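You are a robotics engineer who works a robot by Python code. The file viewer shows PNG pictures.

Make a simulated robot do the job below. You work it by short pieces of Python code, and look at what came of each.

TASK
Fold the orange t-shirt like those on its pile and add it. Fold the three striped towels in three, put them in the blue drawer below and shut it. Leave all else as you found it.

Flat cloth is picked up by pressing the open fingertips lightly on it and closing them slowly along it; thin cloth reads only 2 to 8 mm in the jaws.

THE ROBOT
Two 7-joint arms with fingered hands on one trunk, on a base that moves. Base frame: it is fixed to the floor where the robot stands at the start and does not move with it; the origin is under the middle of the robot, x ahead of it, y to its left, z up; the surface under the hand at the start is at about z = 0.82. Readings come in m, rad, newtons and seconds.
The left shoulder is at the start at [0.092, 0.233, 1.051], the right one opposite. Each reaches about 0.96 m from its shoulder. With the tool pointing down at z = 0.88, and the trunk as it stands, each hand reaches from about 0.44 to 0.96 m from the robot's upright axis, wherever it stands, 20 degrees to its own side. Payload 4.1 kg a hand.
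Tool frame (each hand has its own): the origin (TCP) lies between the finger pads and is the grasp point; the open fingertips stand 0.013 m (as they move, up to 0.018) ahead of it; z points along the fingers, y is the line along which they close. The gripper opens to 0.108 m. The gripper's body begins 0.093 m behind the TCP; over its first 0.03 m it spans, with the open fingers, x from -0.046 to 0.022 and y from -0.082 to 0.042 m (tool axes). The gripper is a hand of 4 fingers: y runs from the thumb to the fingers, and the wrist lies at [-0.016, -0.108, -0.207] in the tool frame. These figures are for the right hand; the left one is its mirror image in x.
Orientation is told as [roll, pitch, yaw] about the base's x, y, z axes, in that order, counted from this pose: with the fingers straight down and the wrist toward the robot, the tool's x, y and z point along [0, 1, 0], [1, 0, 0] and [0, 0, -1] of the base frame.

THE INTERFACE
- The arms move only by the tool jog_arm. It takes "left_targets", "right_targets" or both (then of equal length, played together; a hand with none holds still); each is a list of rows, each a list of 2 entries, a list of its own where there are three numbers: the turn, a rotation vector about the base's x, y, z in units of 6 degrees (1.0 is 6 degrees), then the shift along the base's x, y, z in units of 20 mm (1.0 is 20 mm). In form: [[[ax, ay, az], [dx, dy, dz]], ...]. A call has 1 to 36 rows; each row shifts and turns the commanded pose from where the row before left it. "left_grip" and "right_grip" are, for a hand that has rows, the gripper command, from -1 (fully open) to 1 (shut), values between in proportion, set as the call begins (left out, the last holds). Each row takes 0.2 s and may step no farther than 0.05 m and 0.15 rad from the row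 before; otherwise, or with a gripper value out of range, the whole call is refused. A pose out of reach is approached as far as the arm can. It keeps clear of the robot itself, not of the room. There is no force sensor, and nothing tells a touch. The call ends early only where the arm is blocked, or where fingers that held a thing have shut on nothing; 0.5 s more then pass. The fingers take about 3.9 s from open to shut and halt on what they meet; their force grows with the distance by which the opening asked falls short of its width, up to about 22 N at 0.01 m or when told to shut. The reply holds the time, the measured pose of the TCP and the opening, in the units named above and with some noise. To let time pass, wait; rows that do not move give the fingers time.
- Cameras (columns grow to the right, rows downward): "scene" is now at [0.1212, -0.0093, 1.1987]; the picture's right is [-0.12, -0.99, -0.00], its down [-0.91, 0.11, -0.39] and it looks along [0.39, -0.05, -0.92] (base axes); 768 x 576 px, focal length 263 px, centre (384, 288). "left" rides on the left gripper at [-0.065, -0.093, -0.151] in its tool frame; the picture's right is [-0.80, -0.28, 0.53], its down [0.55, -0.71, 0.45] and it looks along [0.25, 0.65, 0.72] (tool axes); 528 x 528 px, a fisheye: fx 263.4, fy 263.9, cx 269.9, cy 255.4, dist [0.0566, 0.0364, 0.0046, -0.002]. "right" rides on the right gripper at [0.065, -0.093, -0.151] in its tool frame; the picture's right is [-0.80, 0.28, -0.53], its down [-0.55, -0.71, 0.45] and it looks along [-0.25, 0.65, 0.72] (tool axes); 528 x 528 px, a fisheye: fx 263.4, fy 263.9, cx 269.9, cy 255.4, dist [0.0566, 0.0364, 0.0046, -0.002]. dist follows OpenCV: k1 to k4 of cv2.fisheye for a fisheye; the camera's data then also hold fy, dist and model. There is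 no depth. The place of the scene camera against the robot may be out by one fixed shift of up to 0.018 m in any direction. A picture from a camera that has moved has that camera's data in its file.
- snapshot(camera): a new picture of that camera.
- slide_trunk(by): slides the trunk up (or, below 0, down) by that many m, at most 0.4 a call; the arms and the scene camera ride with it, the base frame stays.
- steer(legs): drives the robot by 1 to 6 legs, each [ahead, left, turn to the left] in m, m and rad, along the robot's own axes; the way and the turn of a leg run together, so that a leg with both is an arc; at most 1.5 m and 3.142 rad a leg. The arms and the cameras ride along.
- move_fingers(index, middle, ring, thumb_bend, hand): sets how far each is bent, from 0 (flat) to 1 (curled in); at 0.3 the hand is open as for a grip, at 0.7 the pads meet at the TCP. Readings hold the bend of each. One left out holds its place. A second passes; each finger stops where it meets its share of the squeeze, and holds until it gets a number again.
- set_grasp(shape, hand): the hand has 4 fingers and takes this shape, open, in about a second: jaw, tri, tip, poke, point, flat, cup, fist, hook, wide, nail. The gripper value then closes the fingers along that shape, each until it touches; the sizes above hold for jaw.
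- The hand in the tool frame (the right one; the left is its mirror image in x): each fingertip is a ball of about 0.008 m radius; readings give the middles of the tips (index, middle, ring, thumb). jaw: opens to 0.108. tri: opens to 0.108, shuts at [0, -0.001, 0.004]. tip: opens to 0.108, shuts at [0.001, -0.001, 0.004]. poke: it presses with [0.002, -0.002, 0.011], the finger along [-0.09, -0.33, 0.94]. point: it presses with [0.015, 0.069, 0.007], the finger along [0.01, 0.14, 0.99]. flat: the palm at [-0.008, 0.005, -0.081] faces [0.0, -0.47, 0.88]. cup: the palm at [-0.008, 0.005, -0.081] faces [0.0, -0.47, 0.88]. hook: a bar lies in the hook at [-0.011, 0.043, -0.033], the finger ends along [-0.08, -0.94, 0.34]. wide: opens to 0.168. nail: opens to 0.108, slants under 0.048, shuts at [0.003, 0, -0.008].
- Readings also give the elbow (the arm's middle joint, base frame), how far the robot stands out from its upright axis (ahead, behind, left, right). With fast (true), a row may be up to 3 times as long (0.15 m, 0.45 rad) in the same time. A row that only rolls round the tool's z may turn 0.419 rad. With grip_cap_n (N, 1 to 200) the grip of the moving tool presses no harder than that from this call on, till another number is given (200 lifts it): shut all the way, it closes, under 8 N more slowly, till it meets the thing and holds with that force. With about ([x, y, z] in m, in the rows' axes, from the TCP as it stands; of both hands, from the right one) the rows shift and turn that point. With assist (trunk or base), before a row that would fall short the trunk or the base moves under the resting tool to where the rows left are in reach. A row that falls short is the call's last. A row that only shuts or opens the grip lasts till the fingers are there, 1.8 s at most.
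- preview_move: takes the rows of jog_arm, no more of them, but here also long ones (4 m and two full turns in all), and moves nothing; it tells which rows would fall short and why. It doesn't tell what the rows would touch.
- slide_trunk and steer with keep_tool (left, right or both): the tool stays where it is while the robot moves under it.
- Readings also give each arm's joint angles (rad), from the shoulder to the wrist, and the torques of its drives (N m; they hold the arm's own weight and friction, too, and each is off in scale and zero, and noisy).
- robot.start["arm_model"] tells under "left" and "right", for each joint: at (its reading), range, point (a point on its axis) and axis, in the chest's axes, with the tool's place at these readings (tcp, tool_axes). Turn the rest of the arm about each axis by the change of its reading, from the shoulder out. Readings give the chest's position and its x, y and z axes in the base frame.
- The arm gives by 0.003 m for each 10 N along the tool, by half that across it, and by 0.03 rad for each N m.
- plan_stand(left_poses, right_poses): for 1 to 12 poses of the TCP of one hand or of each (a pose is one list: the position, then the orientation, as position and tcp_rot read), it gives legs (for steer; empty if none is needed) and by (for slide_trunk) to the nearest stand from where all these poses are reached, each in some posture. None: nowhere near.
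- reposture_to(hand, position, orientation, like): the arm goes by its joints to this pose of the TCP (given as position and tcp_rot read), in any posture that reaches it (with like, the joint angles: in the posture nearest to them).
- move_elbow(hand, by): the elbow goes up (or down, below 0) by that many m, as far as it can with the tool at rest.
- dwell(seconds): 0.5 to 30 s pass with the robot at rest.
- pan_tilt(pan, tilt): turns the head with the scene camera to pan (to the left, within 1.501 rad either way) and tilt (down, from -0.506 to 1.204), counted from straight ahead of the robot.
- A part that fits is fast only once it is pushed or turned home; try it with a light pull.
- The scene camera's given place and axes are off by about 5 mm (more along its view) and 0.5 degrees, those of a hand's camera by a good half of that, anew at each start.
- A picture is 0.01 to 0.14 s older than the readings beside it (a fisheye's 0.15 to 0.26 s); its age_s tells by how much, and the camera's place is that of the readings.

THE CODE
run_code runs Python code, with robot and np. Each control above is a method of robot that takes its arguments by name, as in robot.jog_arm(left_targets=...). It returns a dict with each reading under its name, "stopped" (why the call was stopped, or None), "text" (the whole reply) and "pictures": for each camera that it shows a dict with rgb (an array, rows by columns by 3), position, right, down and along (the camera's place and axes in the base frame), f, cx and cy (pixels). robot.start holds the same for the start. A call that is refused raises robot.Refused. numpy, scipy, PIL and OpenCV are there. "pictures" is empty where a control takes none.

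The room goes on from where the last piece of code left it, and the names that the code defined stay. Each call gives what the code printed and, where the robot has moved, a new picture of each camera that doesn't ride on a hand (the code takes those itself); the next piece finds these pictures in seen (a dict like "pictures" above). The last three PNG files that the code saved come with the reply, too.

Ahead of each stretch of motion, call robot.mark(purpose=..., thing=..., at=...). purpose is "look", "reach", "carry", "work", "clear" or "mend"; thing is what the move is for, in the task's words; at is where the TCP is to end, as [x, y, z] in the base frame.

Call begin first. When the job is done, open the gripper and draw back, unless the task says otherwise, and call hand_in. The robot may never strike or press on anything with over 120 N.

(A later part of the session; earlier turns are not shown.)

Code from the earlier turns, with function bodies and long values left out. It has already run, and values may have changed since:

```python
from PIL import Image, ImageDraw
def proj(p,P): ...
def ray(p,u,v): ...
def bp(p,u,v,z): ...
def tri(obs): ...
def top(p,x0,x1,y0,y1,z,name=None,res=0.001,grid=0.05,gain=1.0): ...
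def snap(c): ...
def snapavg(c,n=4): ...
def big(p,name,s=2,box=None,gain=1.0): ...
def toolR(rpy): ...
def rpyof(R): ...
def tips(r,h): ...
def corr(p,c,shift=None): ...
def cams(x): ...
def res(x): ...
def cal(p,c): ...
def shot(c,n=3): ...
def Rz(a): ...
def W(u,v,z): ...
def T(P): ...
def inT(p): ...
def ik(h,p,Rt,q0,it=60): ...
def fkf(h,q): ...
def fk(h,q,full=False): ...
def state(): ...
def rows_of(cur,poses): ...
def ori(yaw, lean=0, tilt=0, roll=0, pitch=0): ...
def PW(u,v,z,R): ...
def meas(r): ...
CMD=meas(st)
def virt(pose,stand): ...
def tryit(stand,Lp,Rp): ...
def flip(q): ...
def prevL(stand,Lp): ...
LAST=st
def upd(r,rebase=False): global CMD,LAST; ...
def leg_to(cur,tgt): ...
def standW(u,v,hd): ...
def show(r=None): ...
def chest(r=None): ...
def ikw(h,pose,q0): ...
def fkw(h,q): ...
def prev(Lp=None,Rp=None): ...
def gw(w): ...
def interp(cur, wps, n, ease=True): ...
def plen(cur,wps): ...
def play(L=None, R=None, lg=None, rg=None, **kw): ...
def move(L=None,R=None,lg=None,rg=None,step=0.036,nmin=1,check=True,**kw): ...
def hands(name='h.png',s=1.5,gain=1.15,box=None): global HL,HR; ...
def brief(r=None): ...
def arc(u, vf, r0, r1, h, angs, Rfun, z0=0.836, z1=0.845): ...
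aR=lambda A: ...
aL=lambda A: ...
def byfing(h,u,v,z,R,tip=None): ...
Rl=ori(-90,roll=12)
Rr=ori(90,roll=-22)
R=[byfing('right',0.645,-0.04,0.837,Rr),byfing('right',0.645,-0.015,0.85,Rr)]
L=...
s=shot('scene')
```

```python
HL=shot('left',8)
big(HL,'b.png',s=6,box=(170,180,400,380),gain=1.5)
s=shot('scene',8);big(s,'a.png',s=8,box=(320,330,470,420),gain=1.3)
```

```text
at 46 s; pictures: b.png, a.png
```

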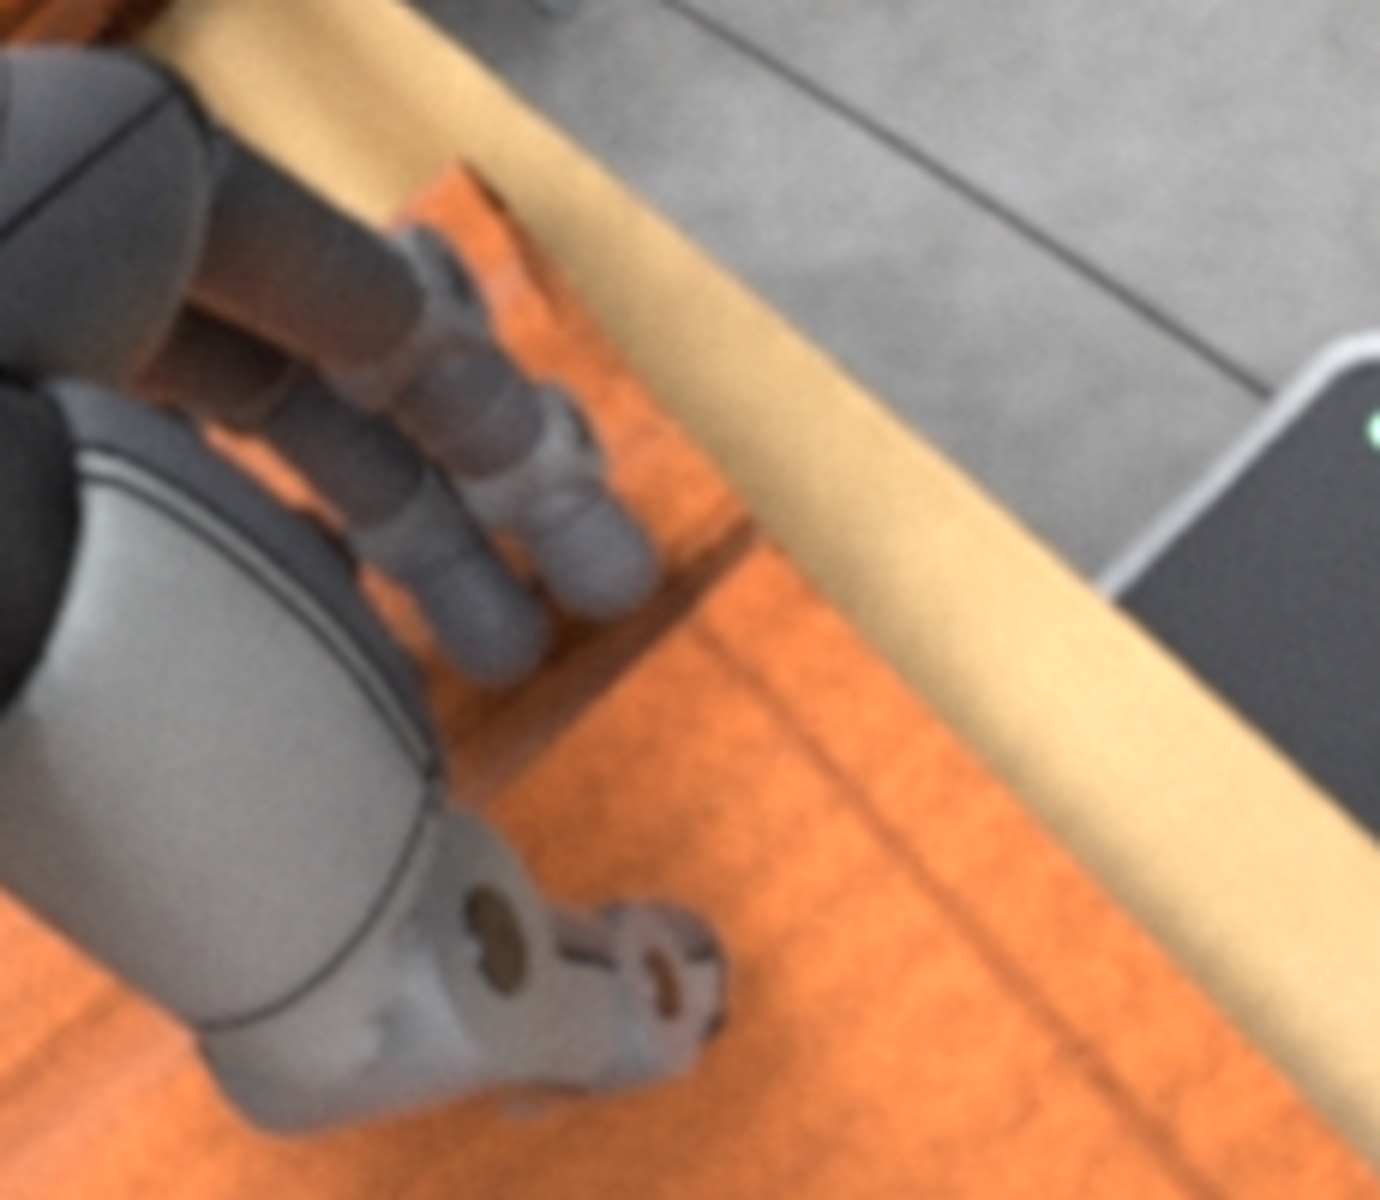

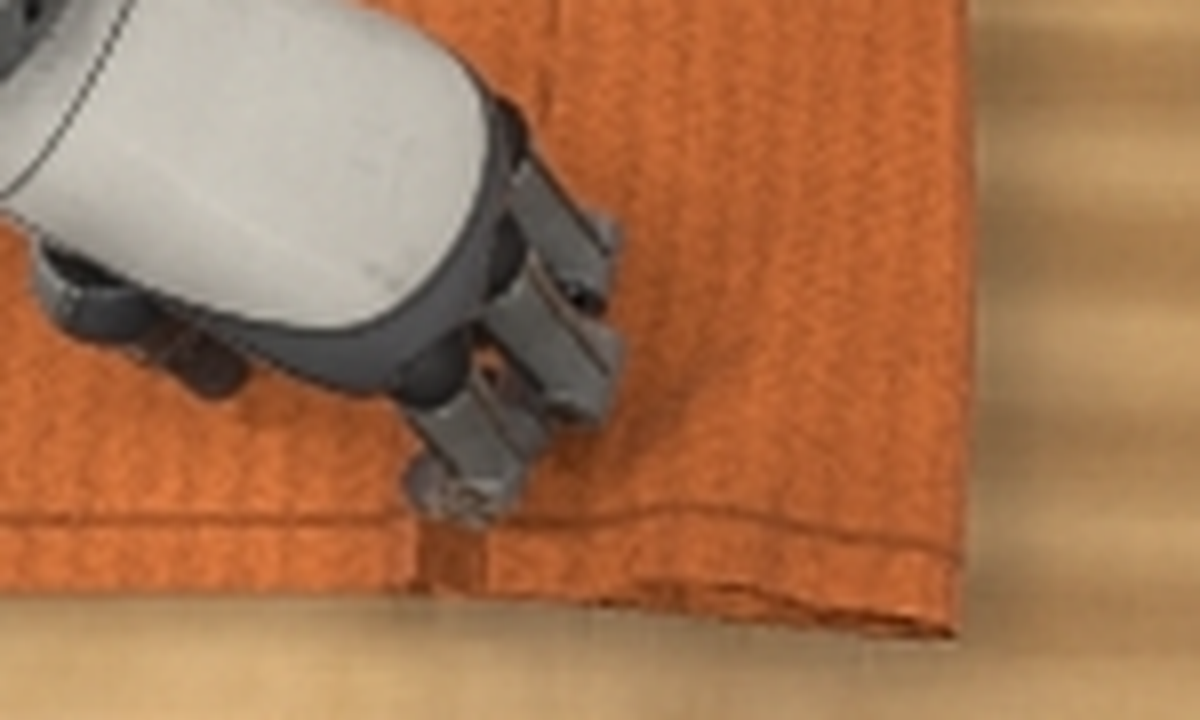

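```python
robot.mark(purpose='mend',thing='orange t-shirt',at=W(0.195,-0.195,0.845).tolist())
Rl=ori(-98,roll=12,pitch=3)
move(L=[byfing('left',0.192,-0.175,0.856,Rl),byfing('left',0.192,-0.19,0.845,Rl),byfing('left',0.192,-0.192,0.830,Rl)],step=0.022)
brief()
move(L=[byfing('left',0.196,-0.226,0.830,Rl)],nmin=4)
brief()
s=shot('scene');top(inT(s),0.1,0.95,-0.45,0.35,0.825,'t2.png',res=0.0008,gain=1.2)
hands()
```

```text
left tcp [ 0.1946 -0.1643  0.8414] cmd [ 0.1964 -0.1657  0.8395] w 0.0401 tipz [0.834  0.8308 0.8348 0.8436] tool [ 0.0265  0.0038  0.0274  0.0052 -0.0284  0.0024] tau [16.84, 10.91, 1.52, 2.11, -0.4, -0.25, -0.32]
right tcp [ 0.6451 -0.04    0.8642] cmd [ 0.645  -0.0395  0.8642] w 0.0382 tipz [0.8487 0.8502 0.8524 0.8718] tool [ 0.0281  0.0053  0.0269  0.0041 -0.0281  0.0032] tau [30.08, 6.63, 8.78, 1.7, -0.7, 0.53, 0.04]
left tcp [ 0.199  -0.1974  0.8413] cmd [ 0.2004 -0.1997  0.8395] w 0.0398 tipz [0.8333 0.8307 0.8347 0.8435] tool [ 0.0283  0.0041  0.0274  0.0052 -0.0284  0.0024] tau [16.69, 11.34, 1.87, 1.86, -0.33, -0.41, -0.37]
right tcp [ 0.645  -0.0398  0.8643] cmd [ 0.645  -0.0395  0.8642] w 0.0382 tipz [0.8488 0.8503 0.8525 0.8719] tool [ 0.0281  0.0053  0.0269  0.0041 -0.0281  0.0032] tau [29.82, 7.48, 8.61, 2.49, -0.76, 0.59, 0.09]
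at 50 s; pictures: scene, t2.png, h.png
```

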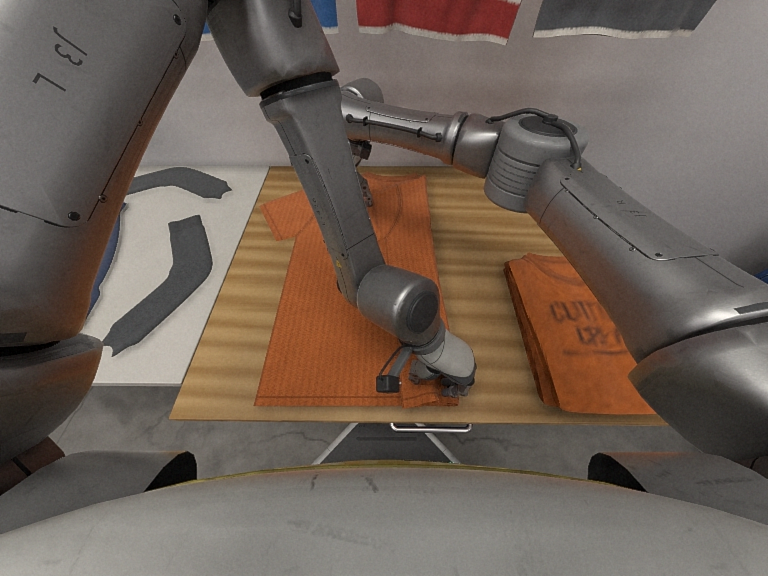

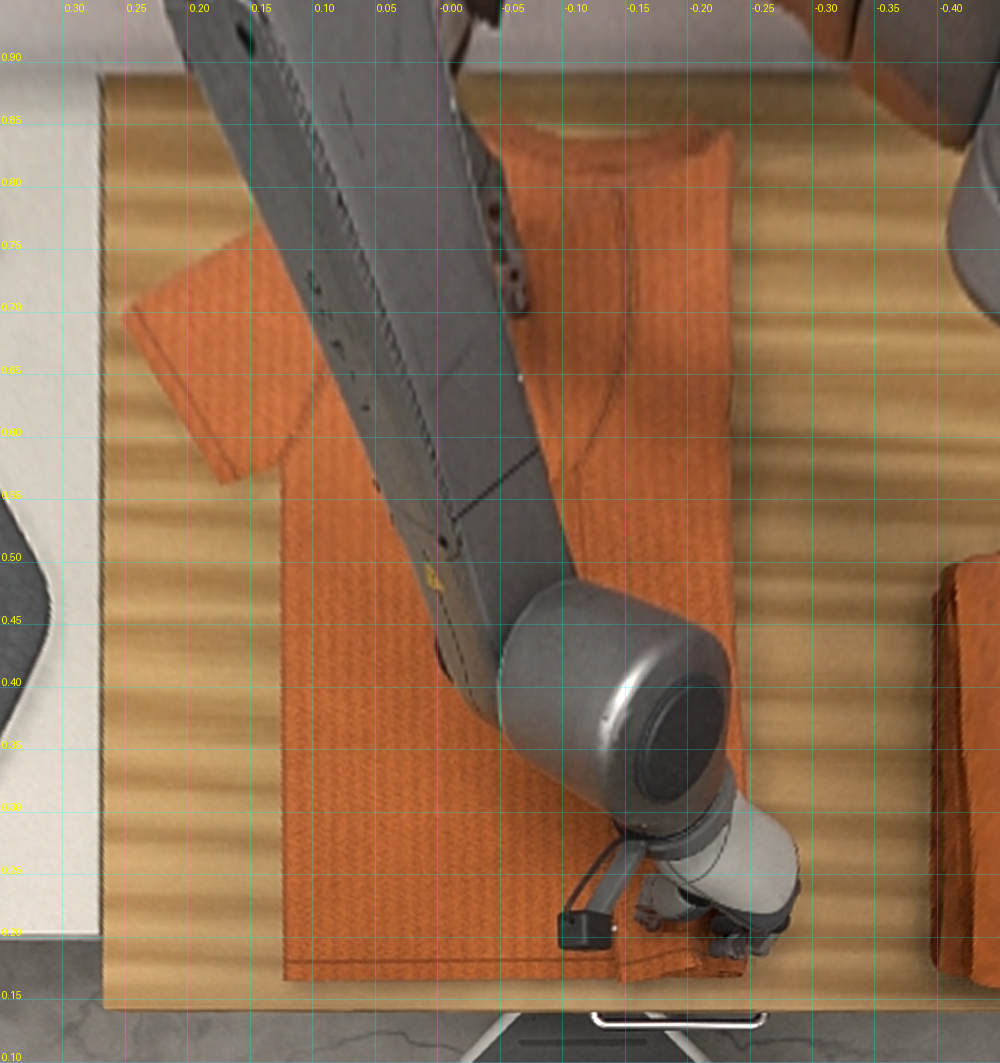

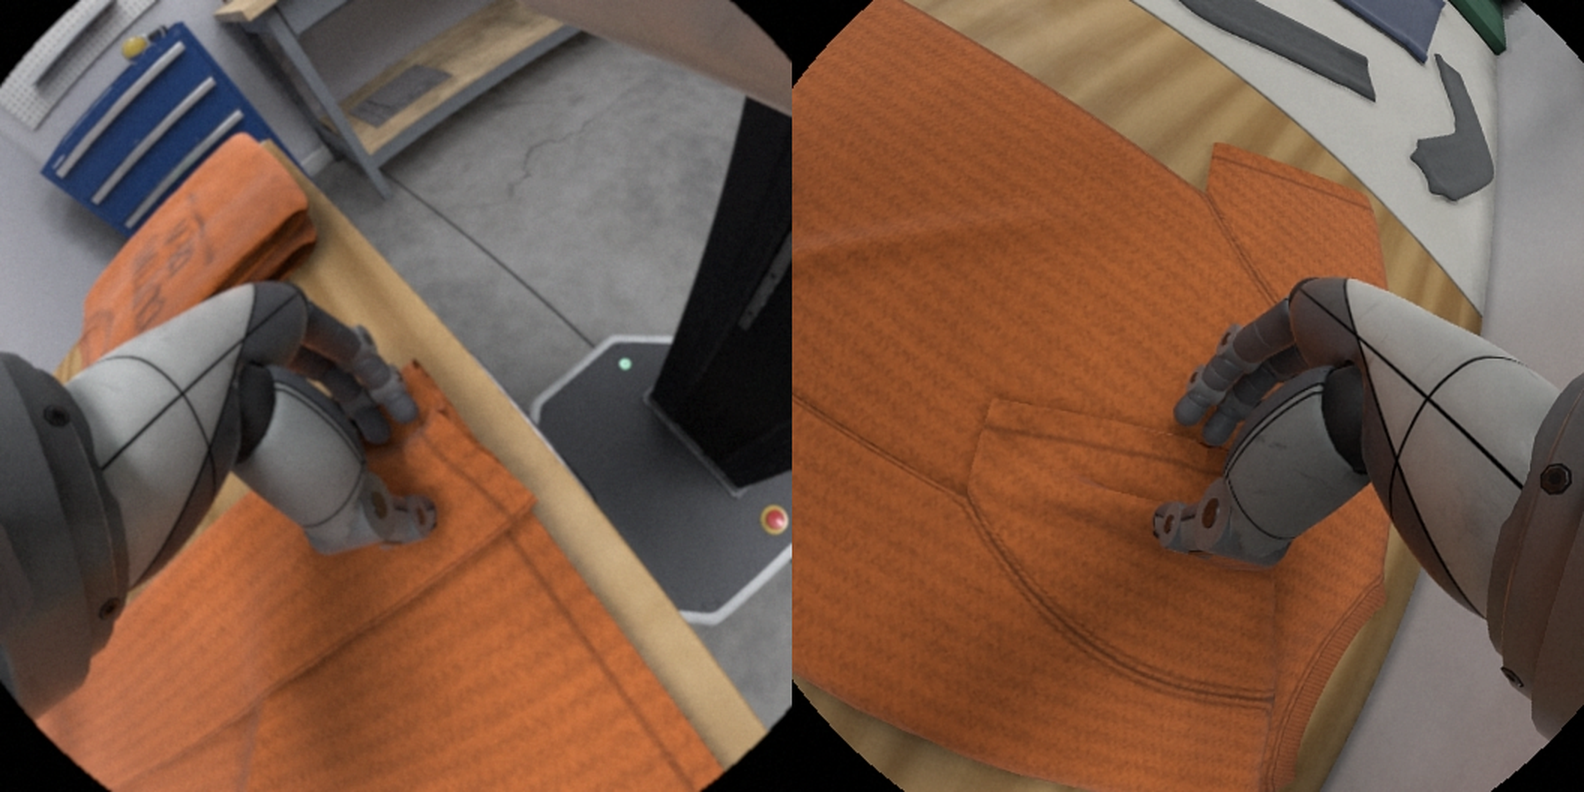

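```python
robot.mark(purpose='reach',thing='orange t-shirt',at=W(0.688,0.214,0.85).tolist())
L=[PW(0.2,-0.195,0.875,ori(-98,roll=8)),PW(0.25,-0.08,0.92,ori(-95)),PW(0.40,0.13,0.94,ori(-85)),PW(0.62,0.214,0.92,ori(-85)),PW(0.688,0.214,0.875,ori(-90)),PW(0.688,0.214,0.85,ori(-90))]
R=[PW(0.63,-0.08,0.91,ori(88,roll=-12)),PW(0.52,-0.22,0.95,ori(85)),PW(0.36,-0.16,0.94,ori(85)),PW(0.23,0.04,0.91,ori(88)),PW(0.188,0.094,0.872,ori(90)),PW(0.188,0.094,0.85,ori(90))]
move(L,R,lg=gw(0.03),rg=gw(0.03))
show();hands()
s=shot('scene');top(inT(s),0.1,0.95,-0.45,0.35,0.825,'t2.png',res=0.0008,gain=1.2)
I=Image.new('RGB',(1250,625));I.paste(top(inT(HL),0.55,0.8,0.05,0.3,0.823,res=0.0004,grid=0.02),(0,0));I.paste(top(inT(HR),0.1,0.35,-0.05,0.2,0.823,res=0.0004,grid=0.02),(625,0));I.save('t1.png')
```

```text
t 56.0 base [-0.052 -0.118] 0.2 chest z 1.1528
left tcp [0.6868 0.2158 0.8513] cmd [0.688 0.214 0.85 ] rpy [ -0.   -1.8 -90. ] w 0.0312 bend [0.59, 0.59, 0.59, 0.58]
   tips [[0.6777, 0.1931, 0.8479], [0.6967, 0.1927, 0.848], [0.7138, 0.1933, 0.852], [0.688, 0.2389, 0.8477]] 
   q [1.351, 0.826, -1.993, 0.552, -0.187, 1.346, 1.187] tau [28.48, 12.11, 2.26, -2.54, 1.28, 0.61, -0.28]
right tcp [0.1869 0.0943 0.8504] cmd [0.188 0.094 0.85 ] rpy [ 0.2  0.1 90.2] w 0.03 bend [0.59, 0.59, 0.59, 0.59]
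   tips [[0.1773, 0.1159, 0.8465], [0.1967, 0.1178, 0.8469], [0.2143, 0.117, 0.849], [0.1874, 0.0711, 0.8476]] 
   q [1.742, 0.131, -1.88, 2.279, 0.433, -0.799, 1.485] tau [18.62, 7.17, 8.89, 2.62, -1.04, 0.37, 0.05]
at 56 s; pictures: scene, h.png, t2.png, t1.png
```

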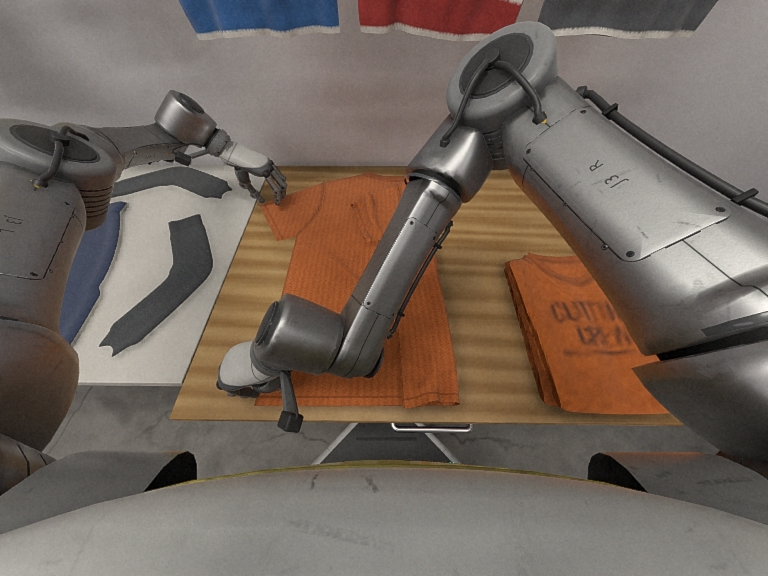

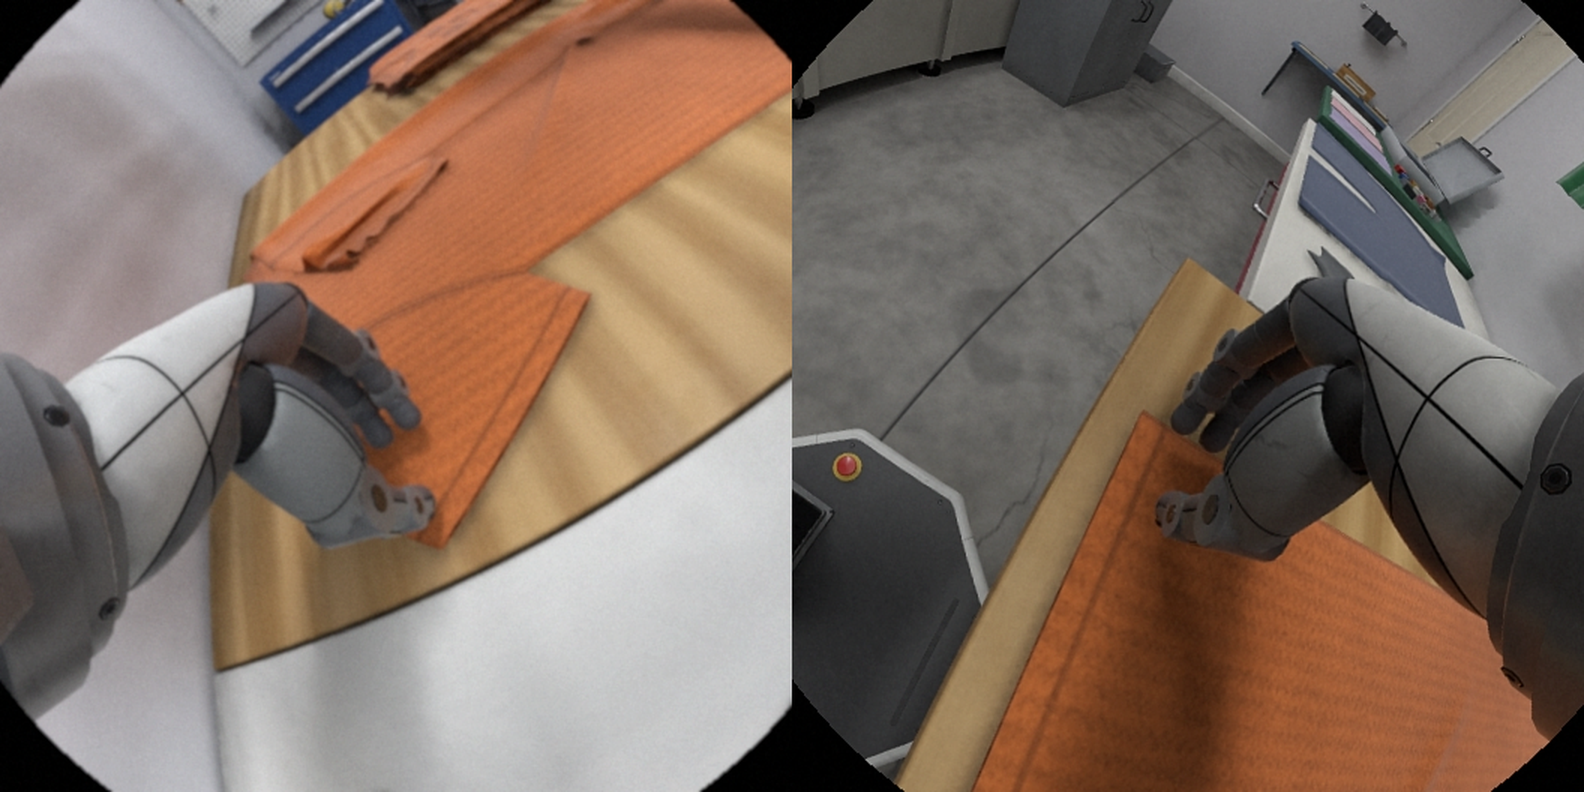

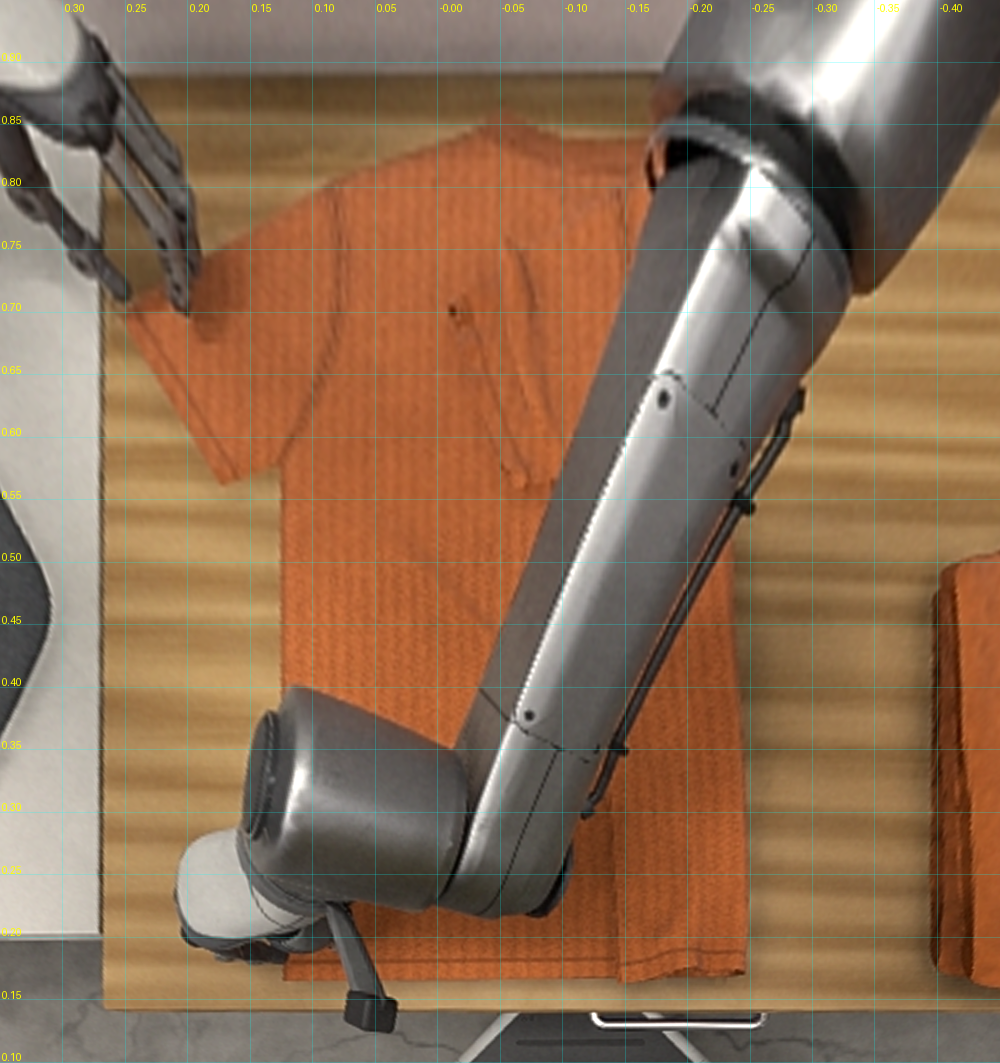

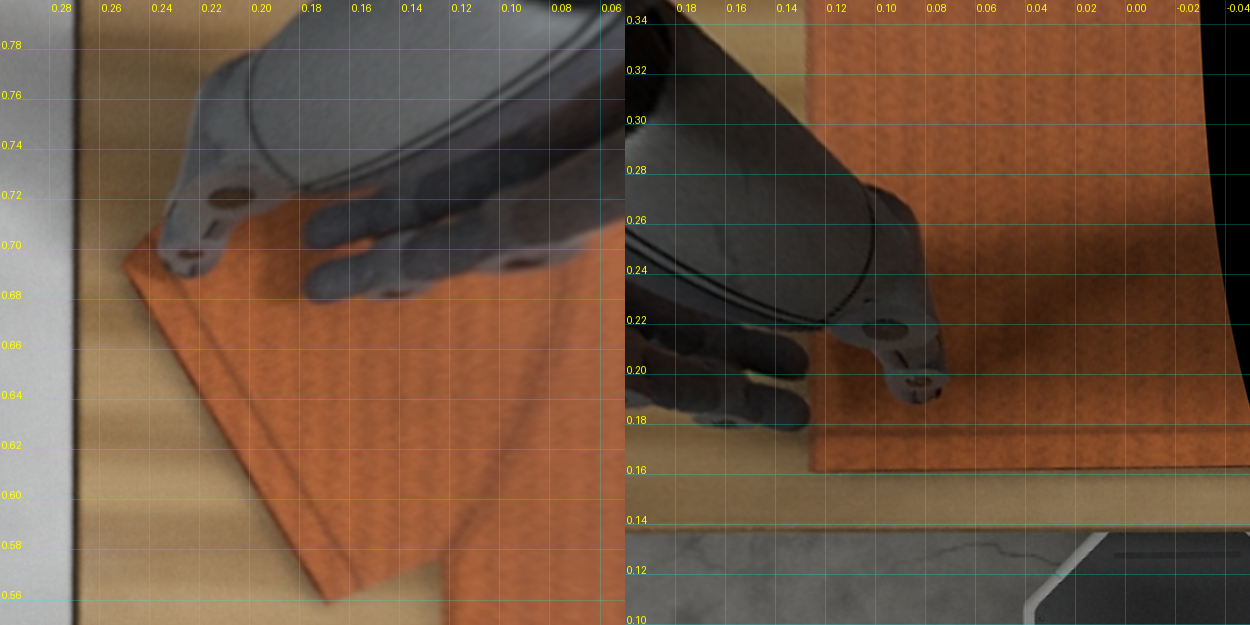

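```python
vf=0.03
aL=lambda A:arc(0.688,vf,0.172,-0.168,0.14,A,lambda a:ori(-90),z1=0.847)
aR=lambda A:arc(0.186,vf,0.052,-0.06,0.05,A,lambda a:ori(90+10*np.clip((a-90)/90,0,1)),z1=0.847)
A=[5,12,20,30,41,53,65,77,89,101,113,125,137,147,155,165,180]
Lp=[PW(0.688,0.215,0.832,ori(-90)),PW(0.688,0.202,0.832,ori(-90))]+aL(A)+[PW(0.68,-0.22,0.847,ori(-90))]
Rp=[PW(0.186,0.096,0.832,ori(90)),PW(0.186,0.082,0.832,ori(90))]+aR(A)+[PW(0.19,-0.11,0.847,ori(105))]
print(prev(Lp,Rp))
print(LAST['left_elbow'],LAST['right_elbow'])
```

```text
every row is in reach
[0.315, 0.361, 1.135] [0.445, -0.171, 1.201]
at 56 s; pictures: scene
```

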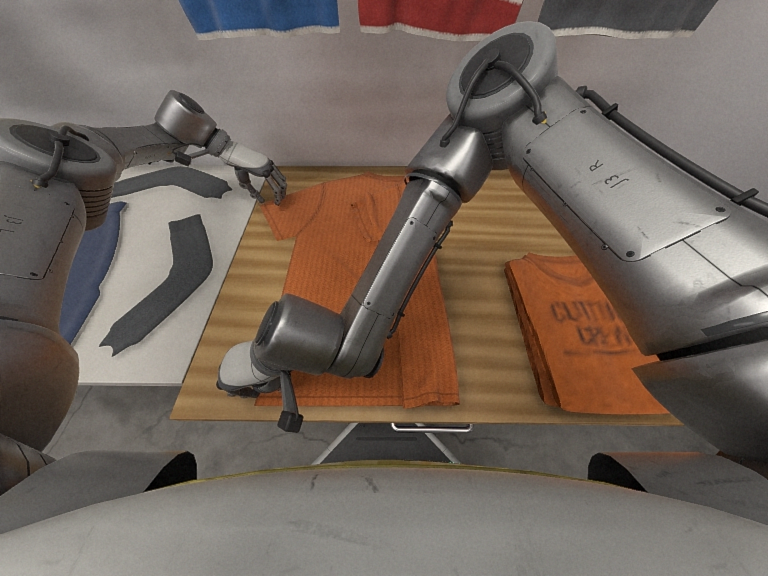

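```python
move(L=[PW(0.688,0.214,0.8315,ori(-90))],R=[PW(0.186,0.096,0.832,ori(90))],nmin=4);brief()
robot.mark(purpose='work',thing='orange t-shirt',at=W(0.688,-0.138,0.847).tolist())
n=6
L=[PW(0.688,0.214-0.014*min(1,(i+1)/5),0.8315,ori(-90)) for i in range(n)]
R=[PW(0.186,0.096-0.014*min(1,(i+1)/5),0.8325,ori(90)) for i in range(n)]
play(L,R,lg=1,rg=1);brief()
hands(box=(130,180,400,450),s=2.8)
```

```text
left tcp [0.687  0.2163 0.8343] cmd [0.688  0.214  0.8315] w 0.0314 tipz [0.8309 0.831  0.8349 0.8307] tool [ 0.0225  0.0041  0.023   0.004  -0.0232  0.0029] tau [26.99, 13.06, 1.05, -2.49, 0.84, 0.19, -0.2]
right tcp [0.1855 0.096  0.8343] cmd [0.186 0.096 0.832] w 0.0305 tipz [0.8304 0.8299 0.833  0.8314] tool [ 0.0217  0.0039  0.0219  0.0043 -0.024   0.0029] tau [17.26, 5.36, 6.99, 2.23, -0.56, 0.62, -0.02]
OFF left [-0.001   0.0014  0.0037] 0.031
left tcp [0.687  0.2014 0.8352] cmd [0.688  0.2    0.8315] w 0.0 tipz [0.831  0.8309 0.8333 0.8315] tool [ 0.003   0.0043  0.0034  0.0044 -0.0109  0.0034] tau [25.68, 12.16, 1.83, -1.48, 0.57, 0.38, -0.28]
right tcp [0.1858 0.0831 0.8357] cmd [0.186  0.082  0.8325] w 0.0 tipz [0.8311 0.8294 0.8352 0.8302] tool [ 0.0046  0.0046  0.0036  0.0063 -0.0116  0.0055] tau [16.62, 5.11, 4.9, 4.22, -0.18, 0.37, -0.02]
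at 60 s; pictures: scene, h.png
```

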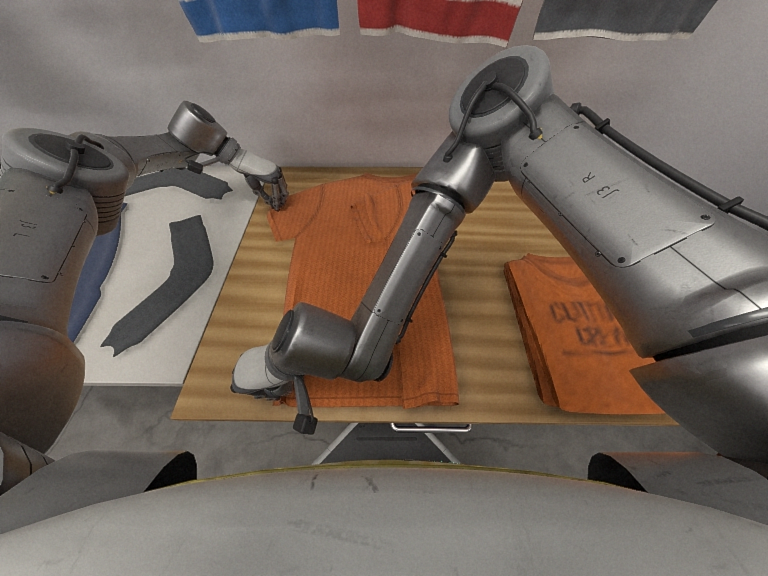

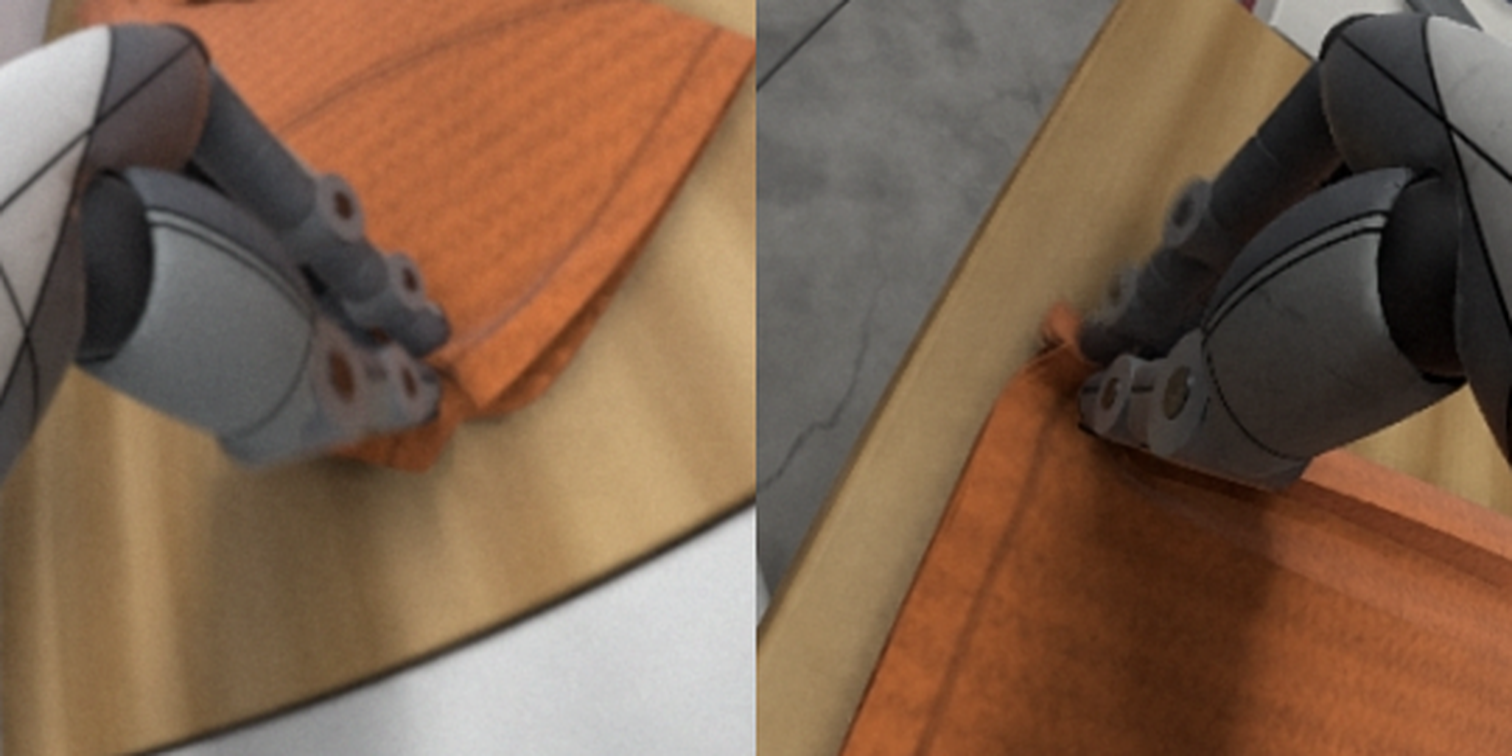

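```python
aL=lambda A:arc(0.688,vf,0.170,-0.158,0.135,A,lambda a:ori(-90),z1=0.847)
aR=lambda A:arc(0.186,vf,0.052,-0.052,0.045,A,lambda a:ori(90+10*np.clip((a-90)/90,0,1)),z1=0.847)
A=[5,12,20,30,41,53,65,77,89,101,113,125,137,147,154]
play(aL(A),aR(A));brief()
hands()
s=shot('scene');top(inT(s),0.1,0.95,-0.45,0.35,0.825,'t2.png',res=0.0008,gain=1.2)
I=Image.new('RGB',(1400,700));I.paste(top(inT(HL),0.5,0.85,-0.2,0.15,0.825,res=0.0005,grid=0.02,gain=1.3),(0,0));I.paste(top(inT(HR),0.1,0.45,-0.2,0.15,0.825,res=0.0005,grid=0.02,gain=1.3),(700,0));I.save('t1.png')
```

```text
left tcp [ 0.687  -0.1101  0.9066] cmd [ 0.688  -0.112   0.9046] w 0.0 tipz [0.9027 0.9022 0.9068 0.9022] tool [ 0.0019  0.004   0.0039  0.0045 -0.0081  0.0042] tau [30.36, 9.61, 3.87, -2.5, 1.08, -0.14, -0.25]
right tcp [ 0.1854 -0.0175  0.8653] cmd [ 0.186  -0.0167  0.8651] w 0.0 tipz [0.8615 0.8612 0.8654 0.8612] tool [ 0.0022  0.0038  0.0001  0.0041 -0.0089  0.0041] tau [19.13, 5.5, 6.27, 4.27, -0.87, 0.43, 0.05]
at 67 s; pictures: scene, h.png, t2.png, t1.png
```

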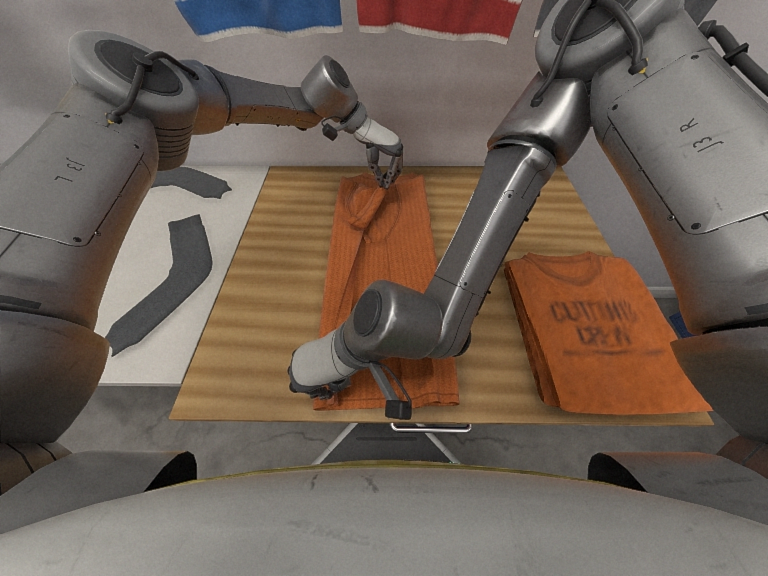

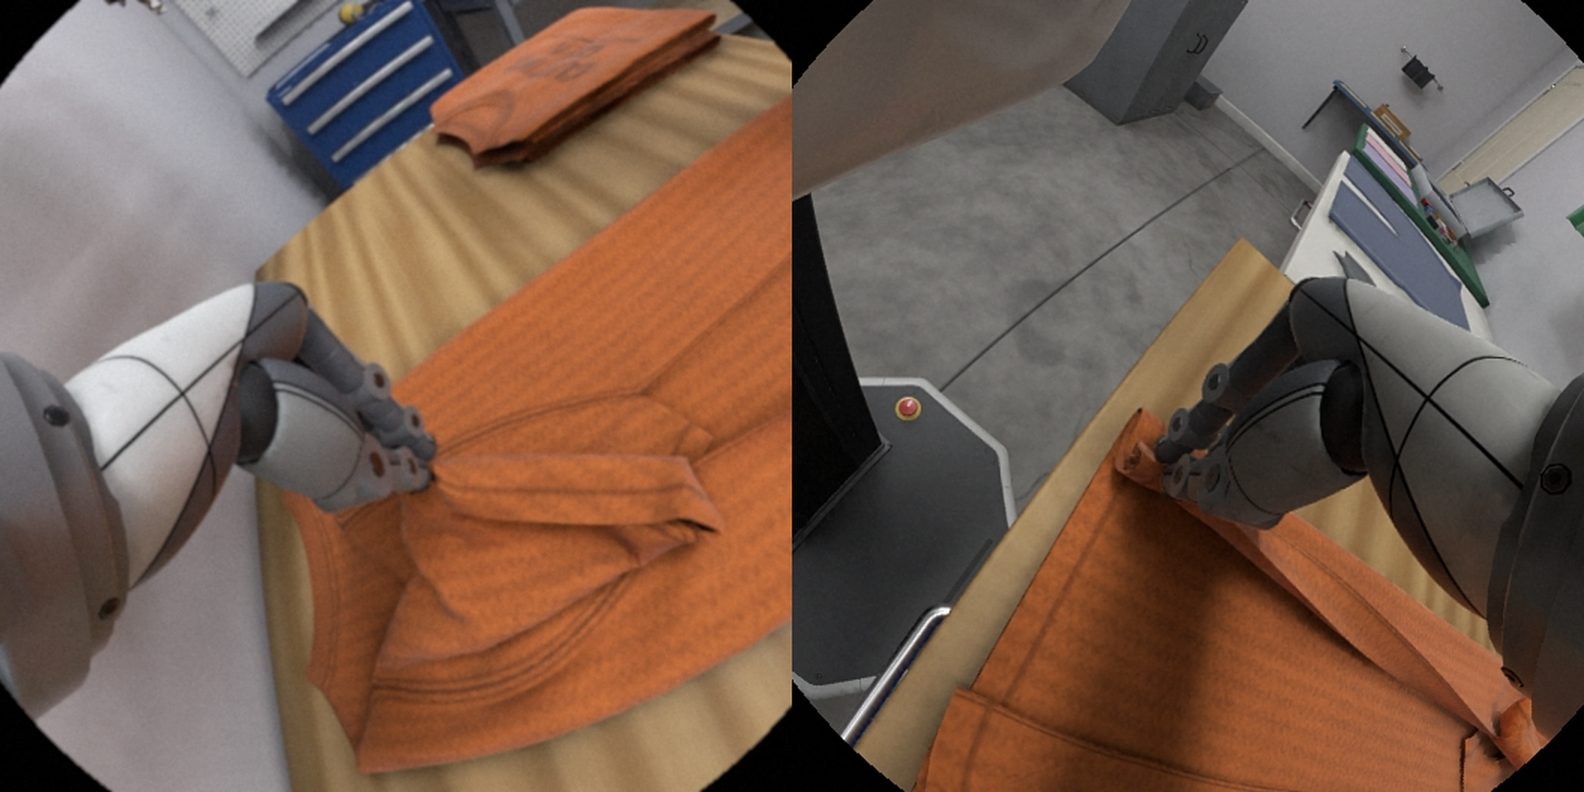

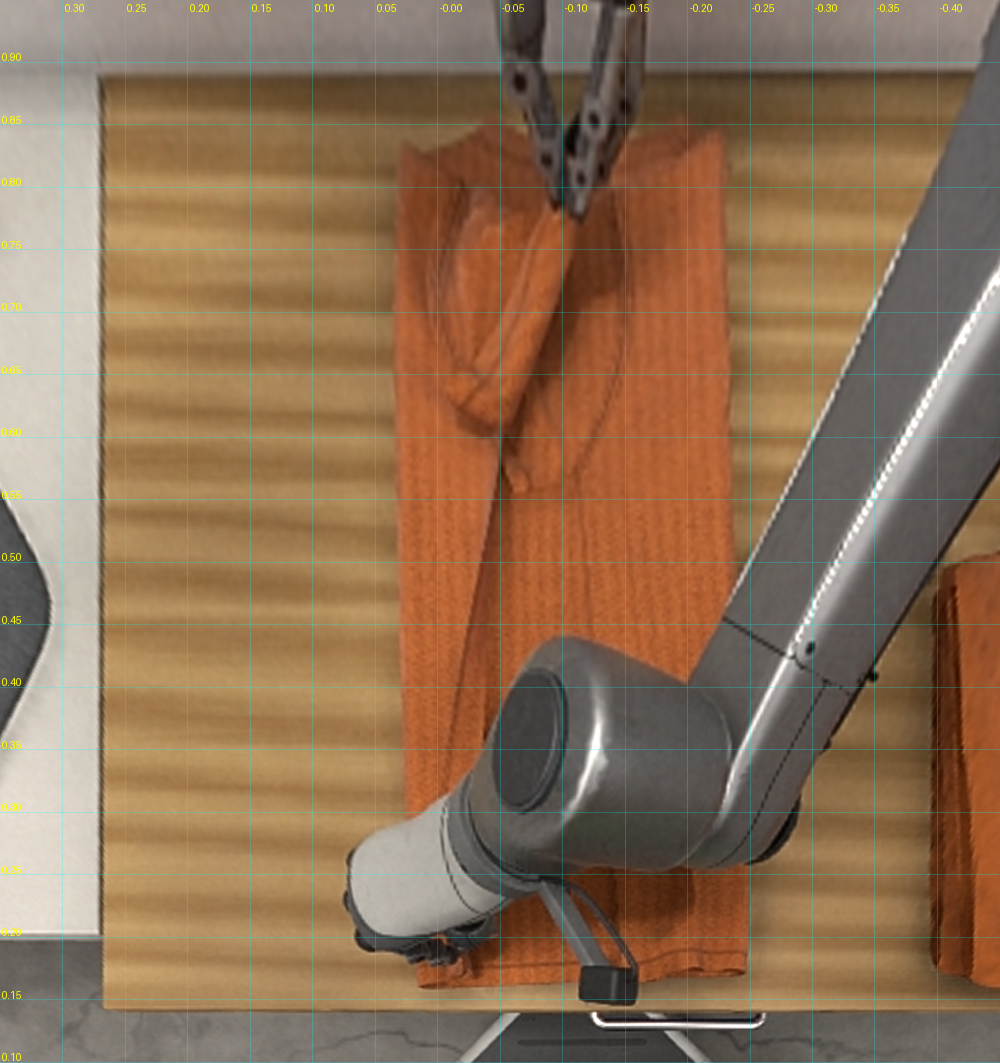

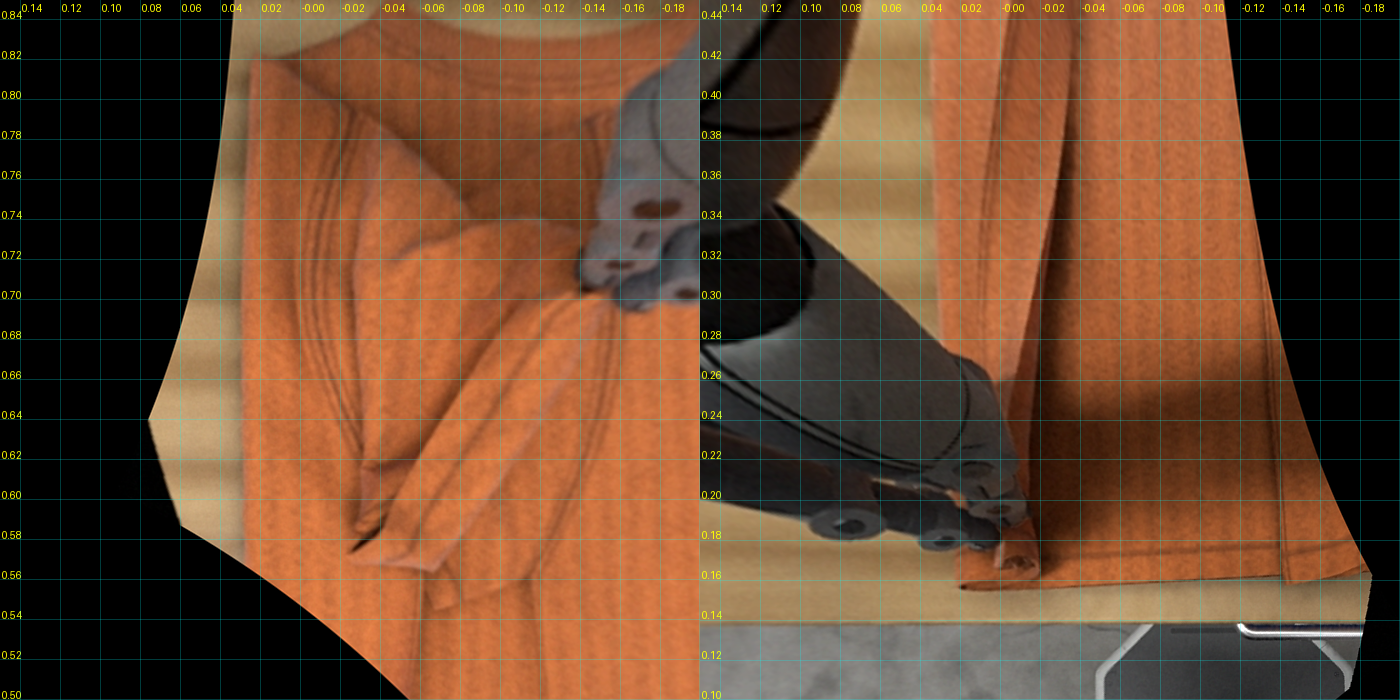

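```python
move(L=[PW(0.69,-0.138,0.885,ori(-90)),PW(0.692,-0.158,0.853,ori(-90))],R=[PW(0.187,-0.024,0.857,ori(98)),PW(0.187,-0.028,0.848,ori(100))],nmin=4)
s=shot('scene');top(inT(s),0.1,0.95,-0.45,0.35,0.825,'t1.png',res=0.0008,gain=1.2)
n=5
L=[PW(0.692,-0.158-0.003*(i+1),0.853,ori(-90)) for i in range(n)]
R=[PW(0.187,-0.028-0.003*(i+1),0.848,ori(100)) for i in range(n)]
play(L,R,lg=gw(0.028),rg=gw(0.028));brief()
hands(s=1.6,gain=1.3)
s=shot('scene');top(inT(s),0.1,0.95,-0.45,0.35,0.825,'t2.png',res=0.0008,gain=1.2)
```

```text
left tcp [ 0.6907 -0.1714  0.8549] cmd [ 0.692 -0.173  0.853] w 0.0278 tipz [0.851  0.8512 0.8557 0.8513] tool [ 0.0212  0.0046  0.0219  0.0043 -0.0224  0.0029] tau [30.49, 10.83, 3.09, -2.56, 1.05, -0.05, -0.25]
right tcp [ 0.1872 -0.0437  0.848 ] cmd [ 0.187 -0.043  0.848] w 0.0293 tipz [0.844 0.844 0.847 0.845] tool [ 0.0227  0.004   0.0227  0.004  -0.0234  0.003 ] tau [19.13, 5.32, 6.04, 4.37, -1.0, 0.45, 0.05]
at 74 s; pictures: scene, t1.png, h.png, t2.png
```

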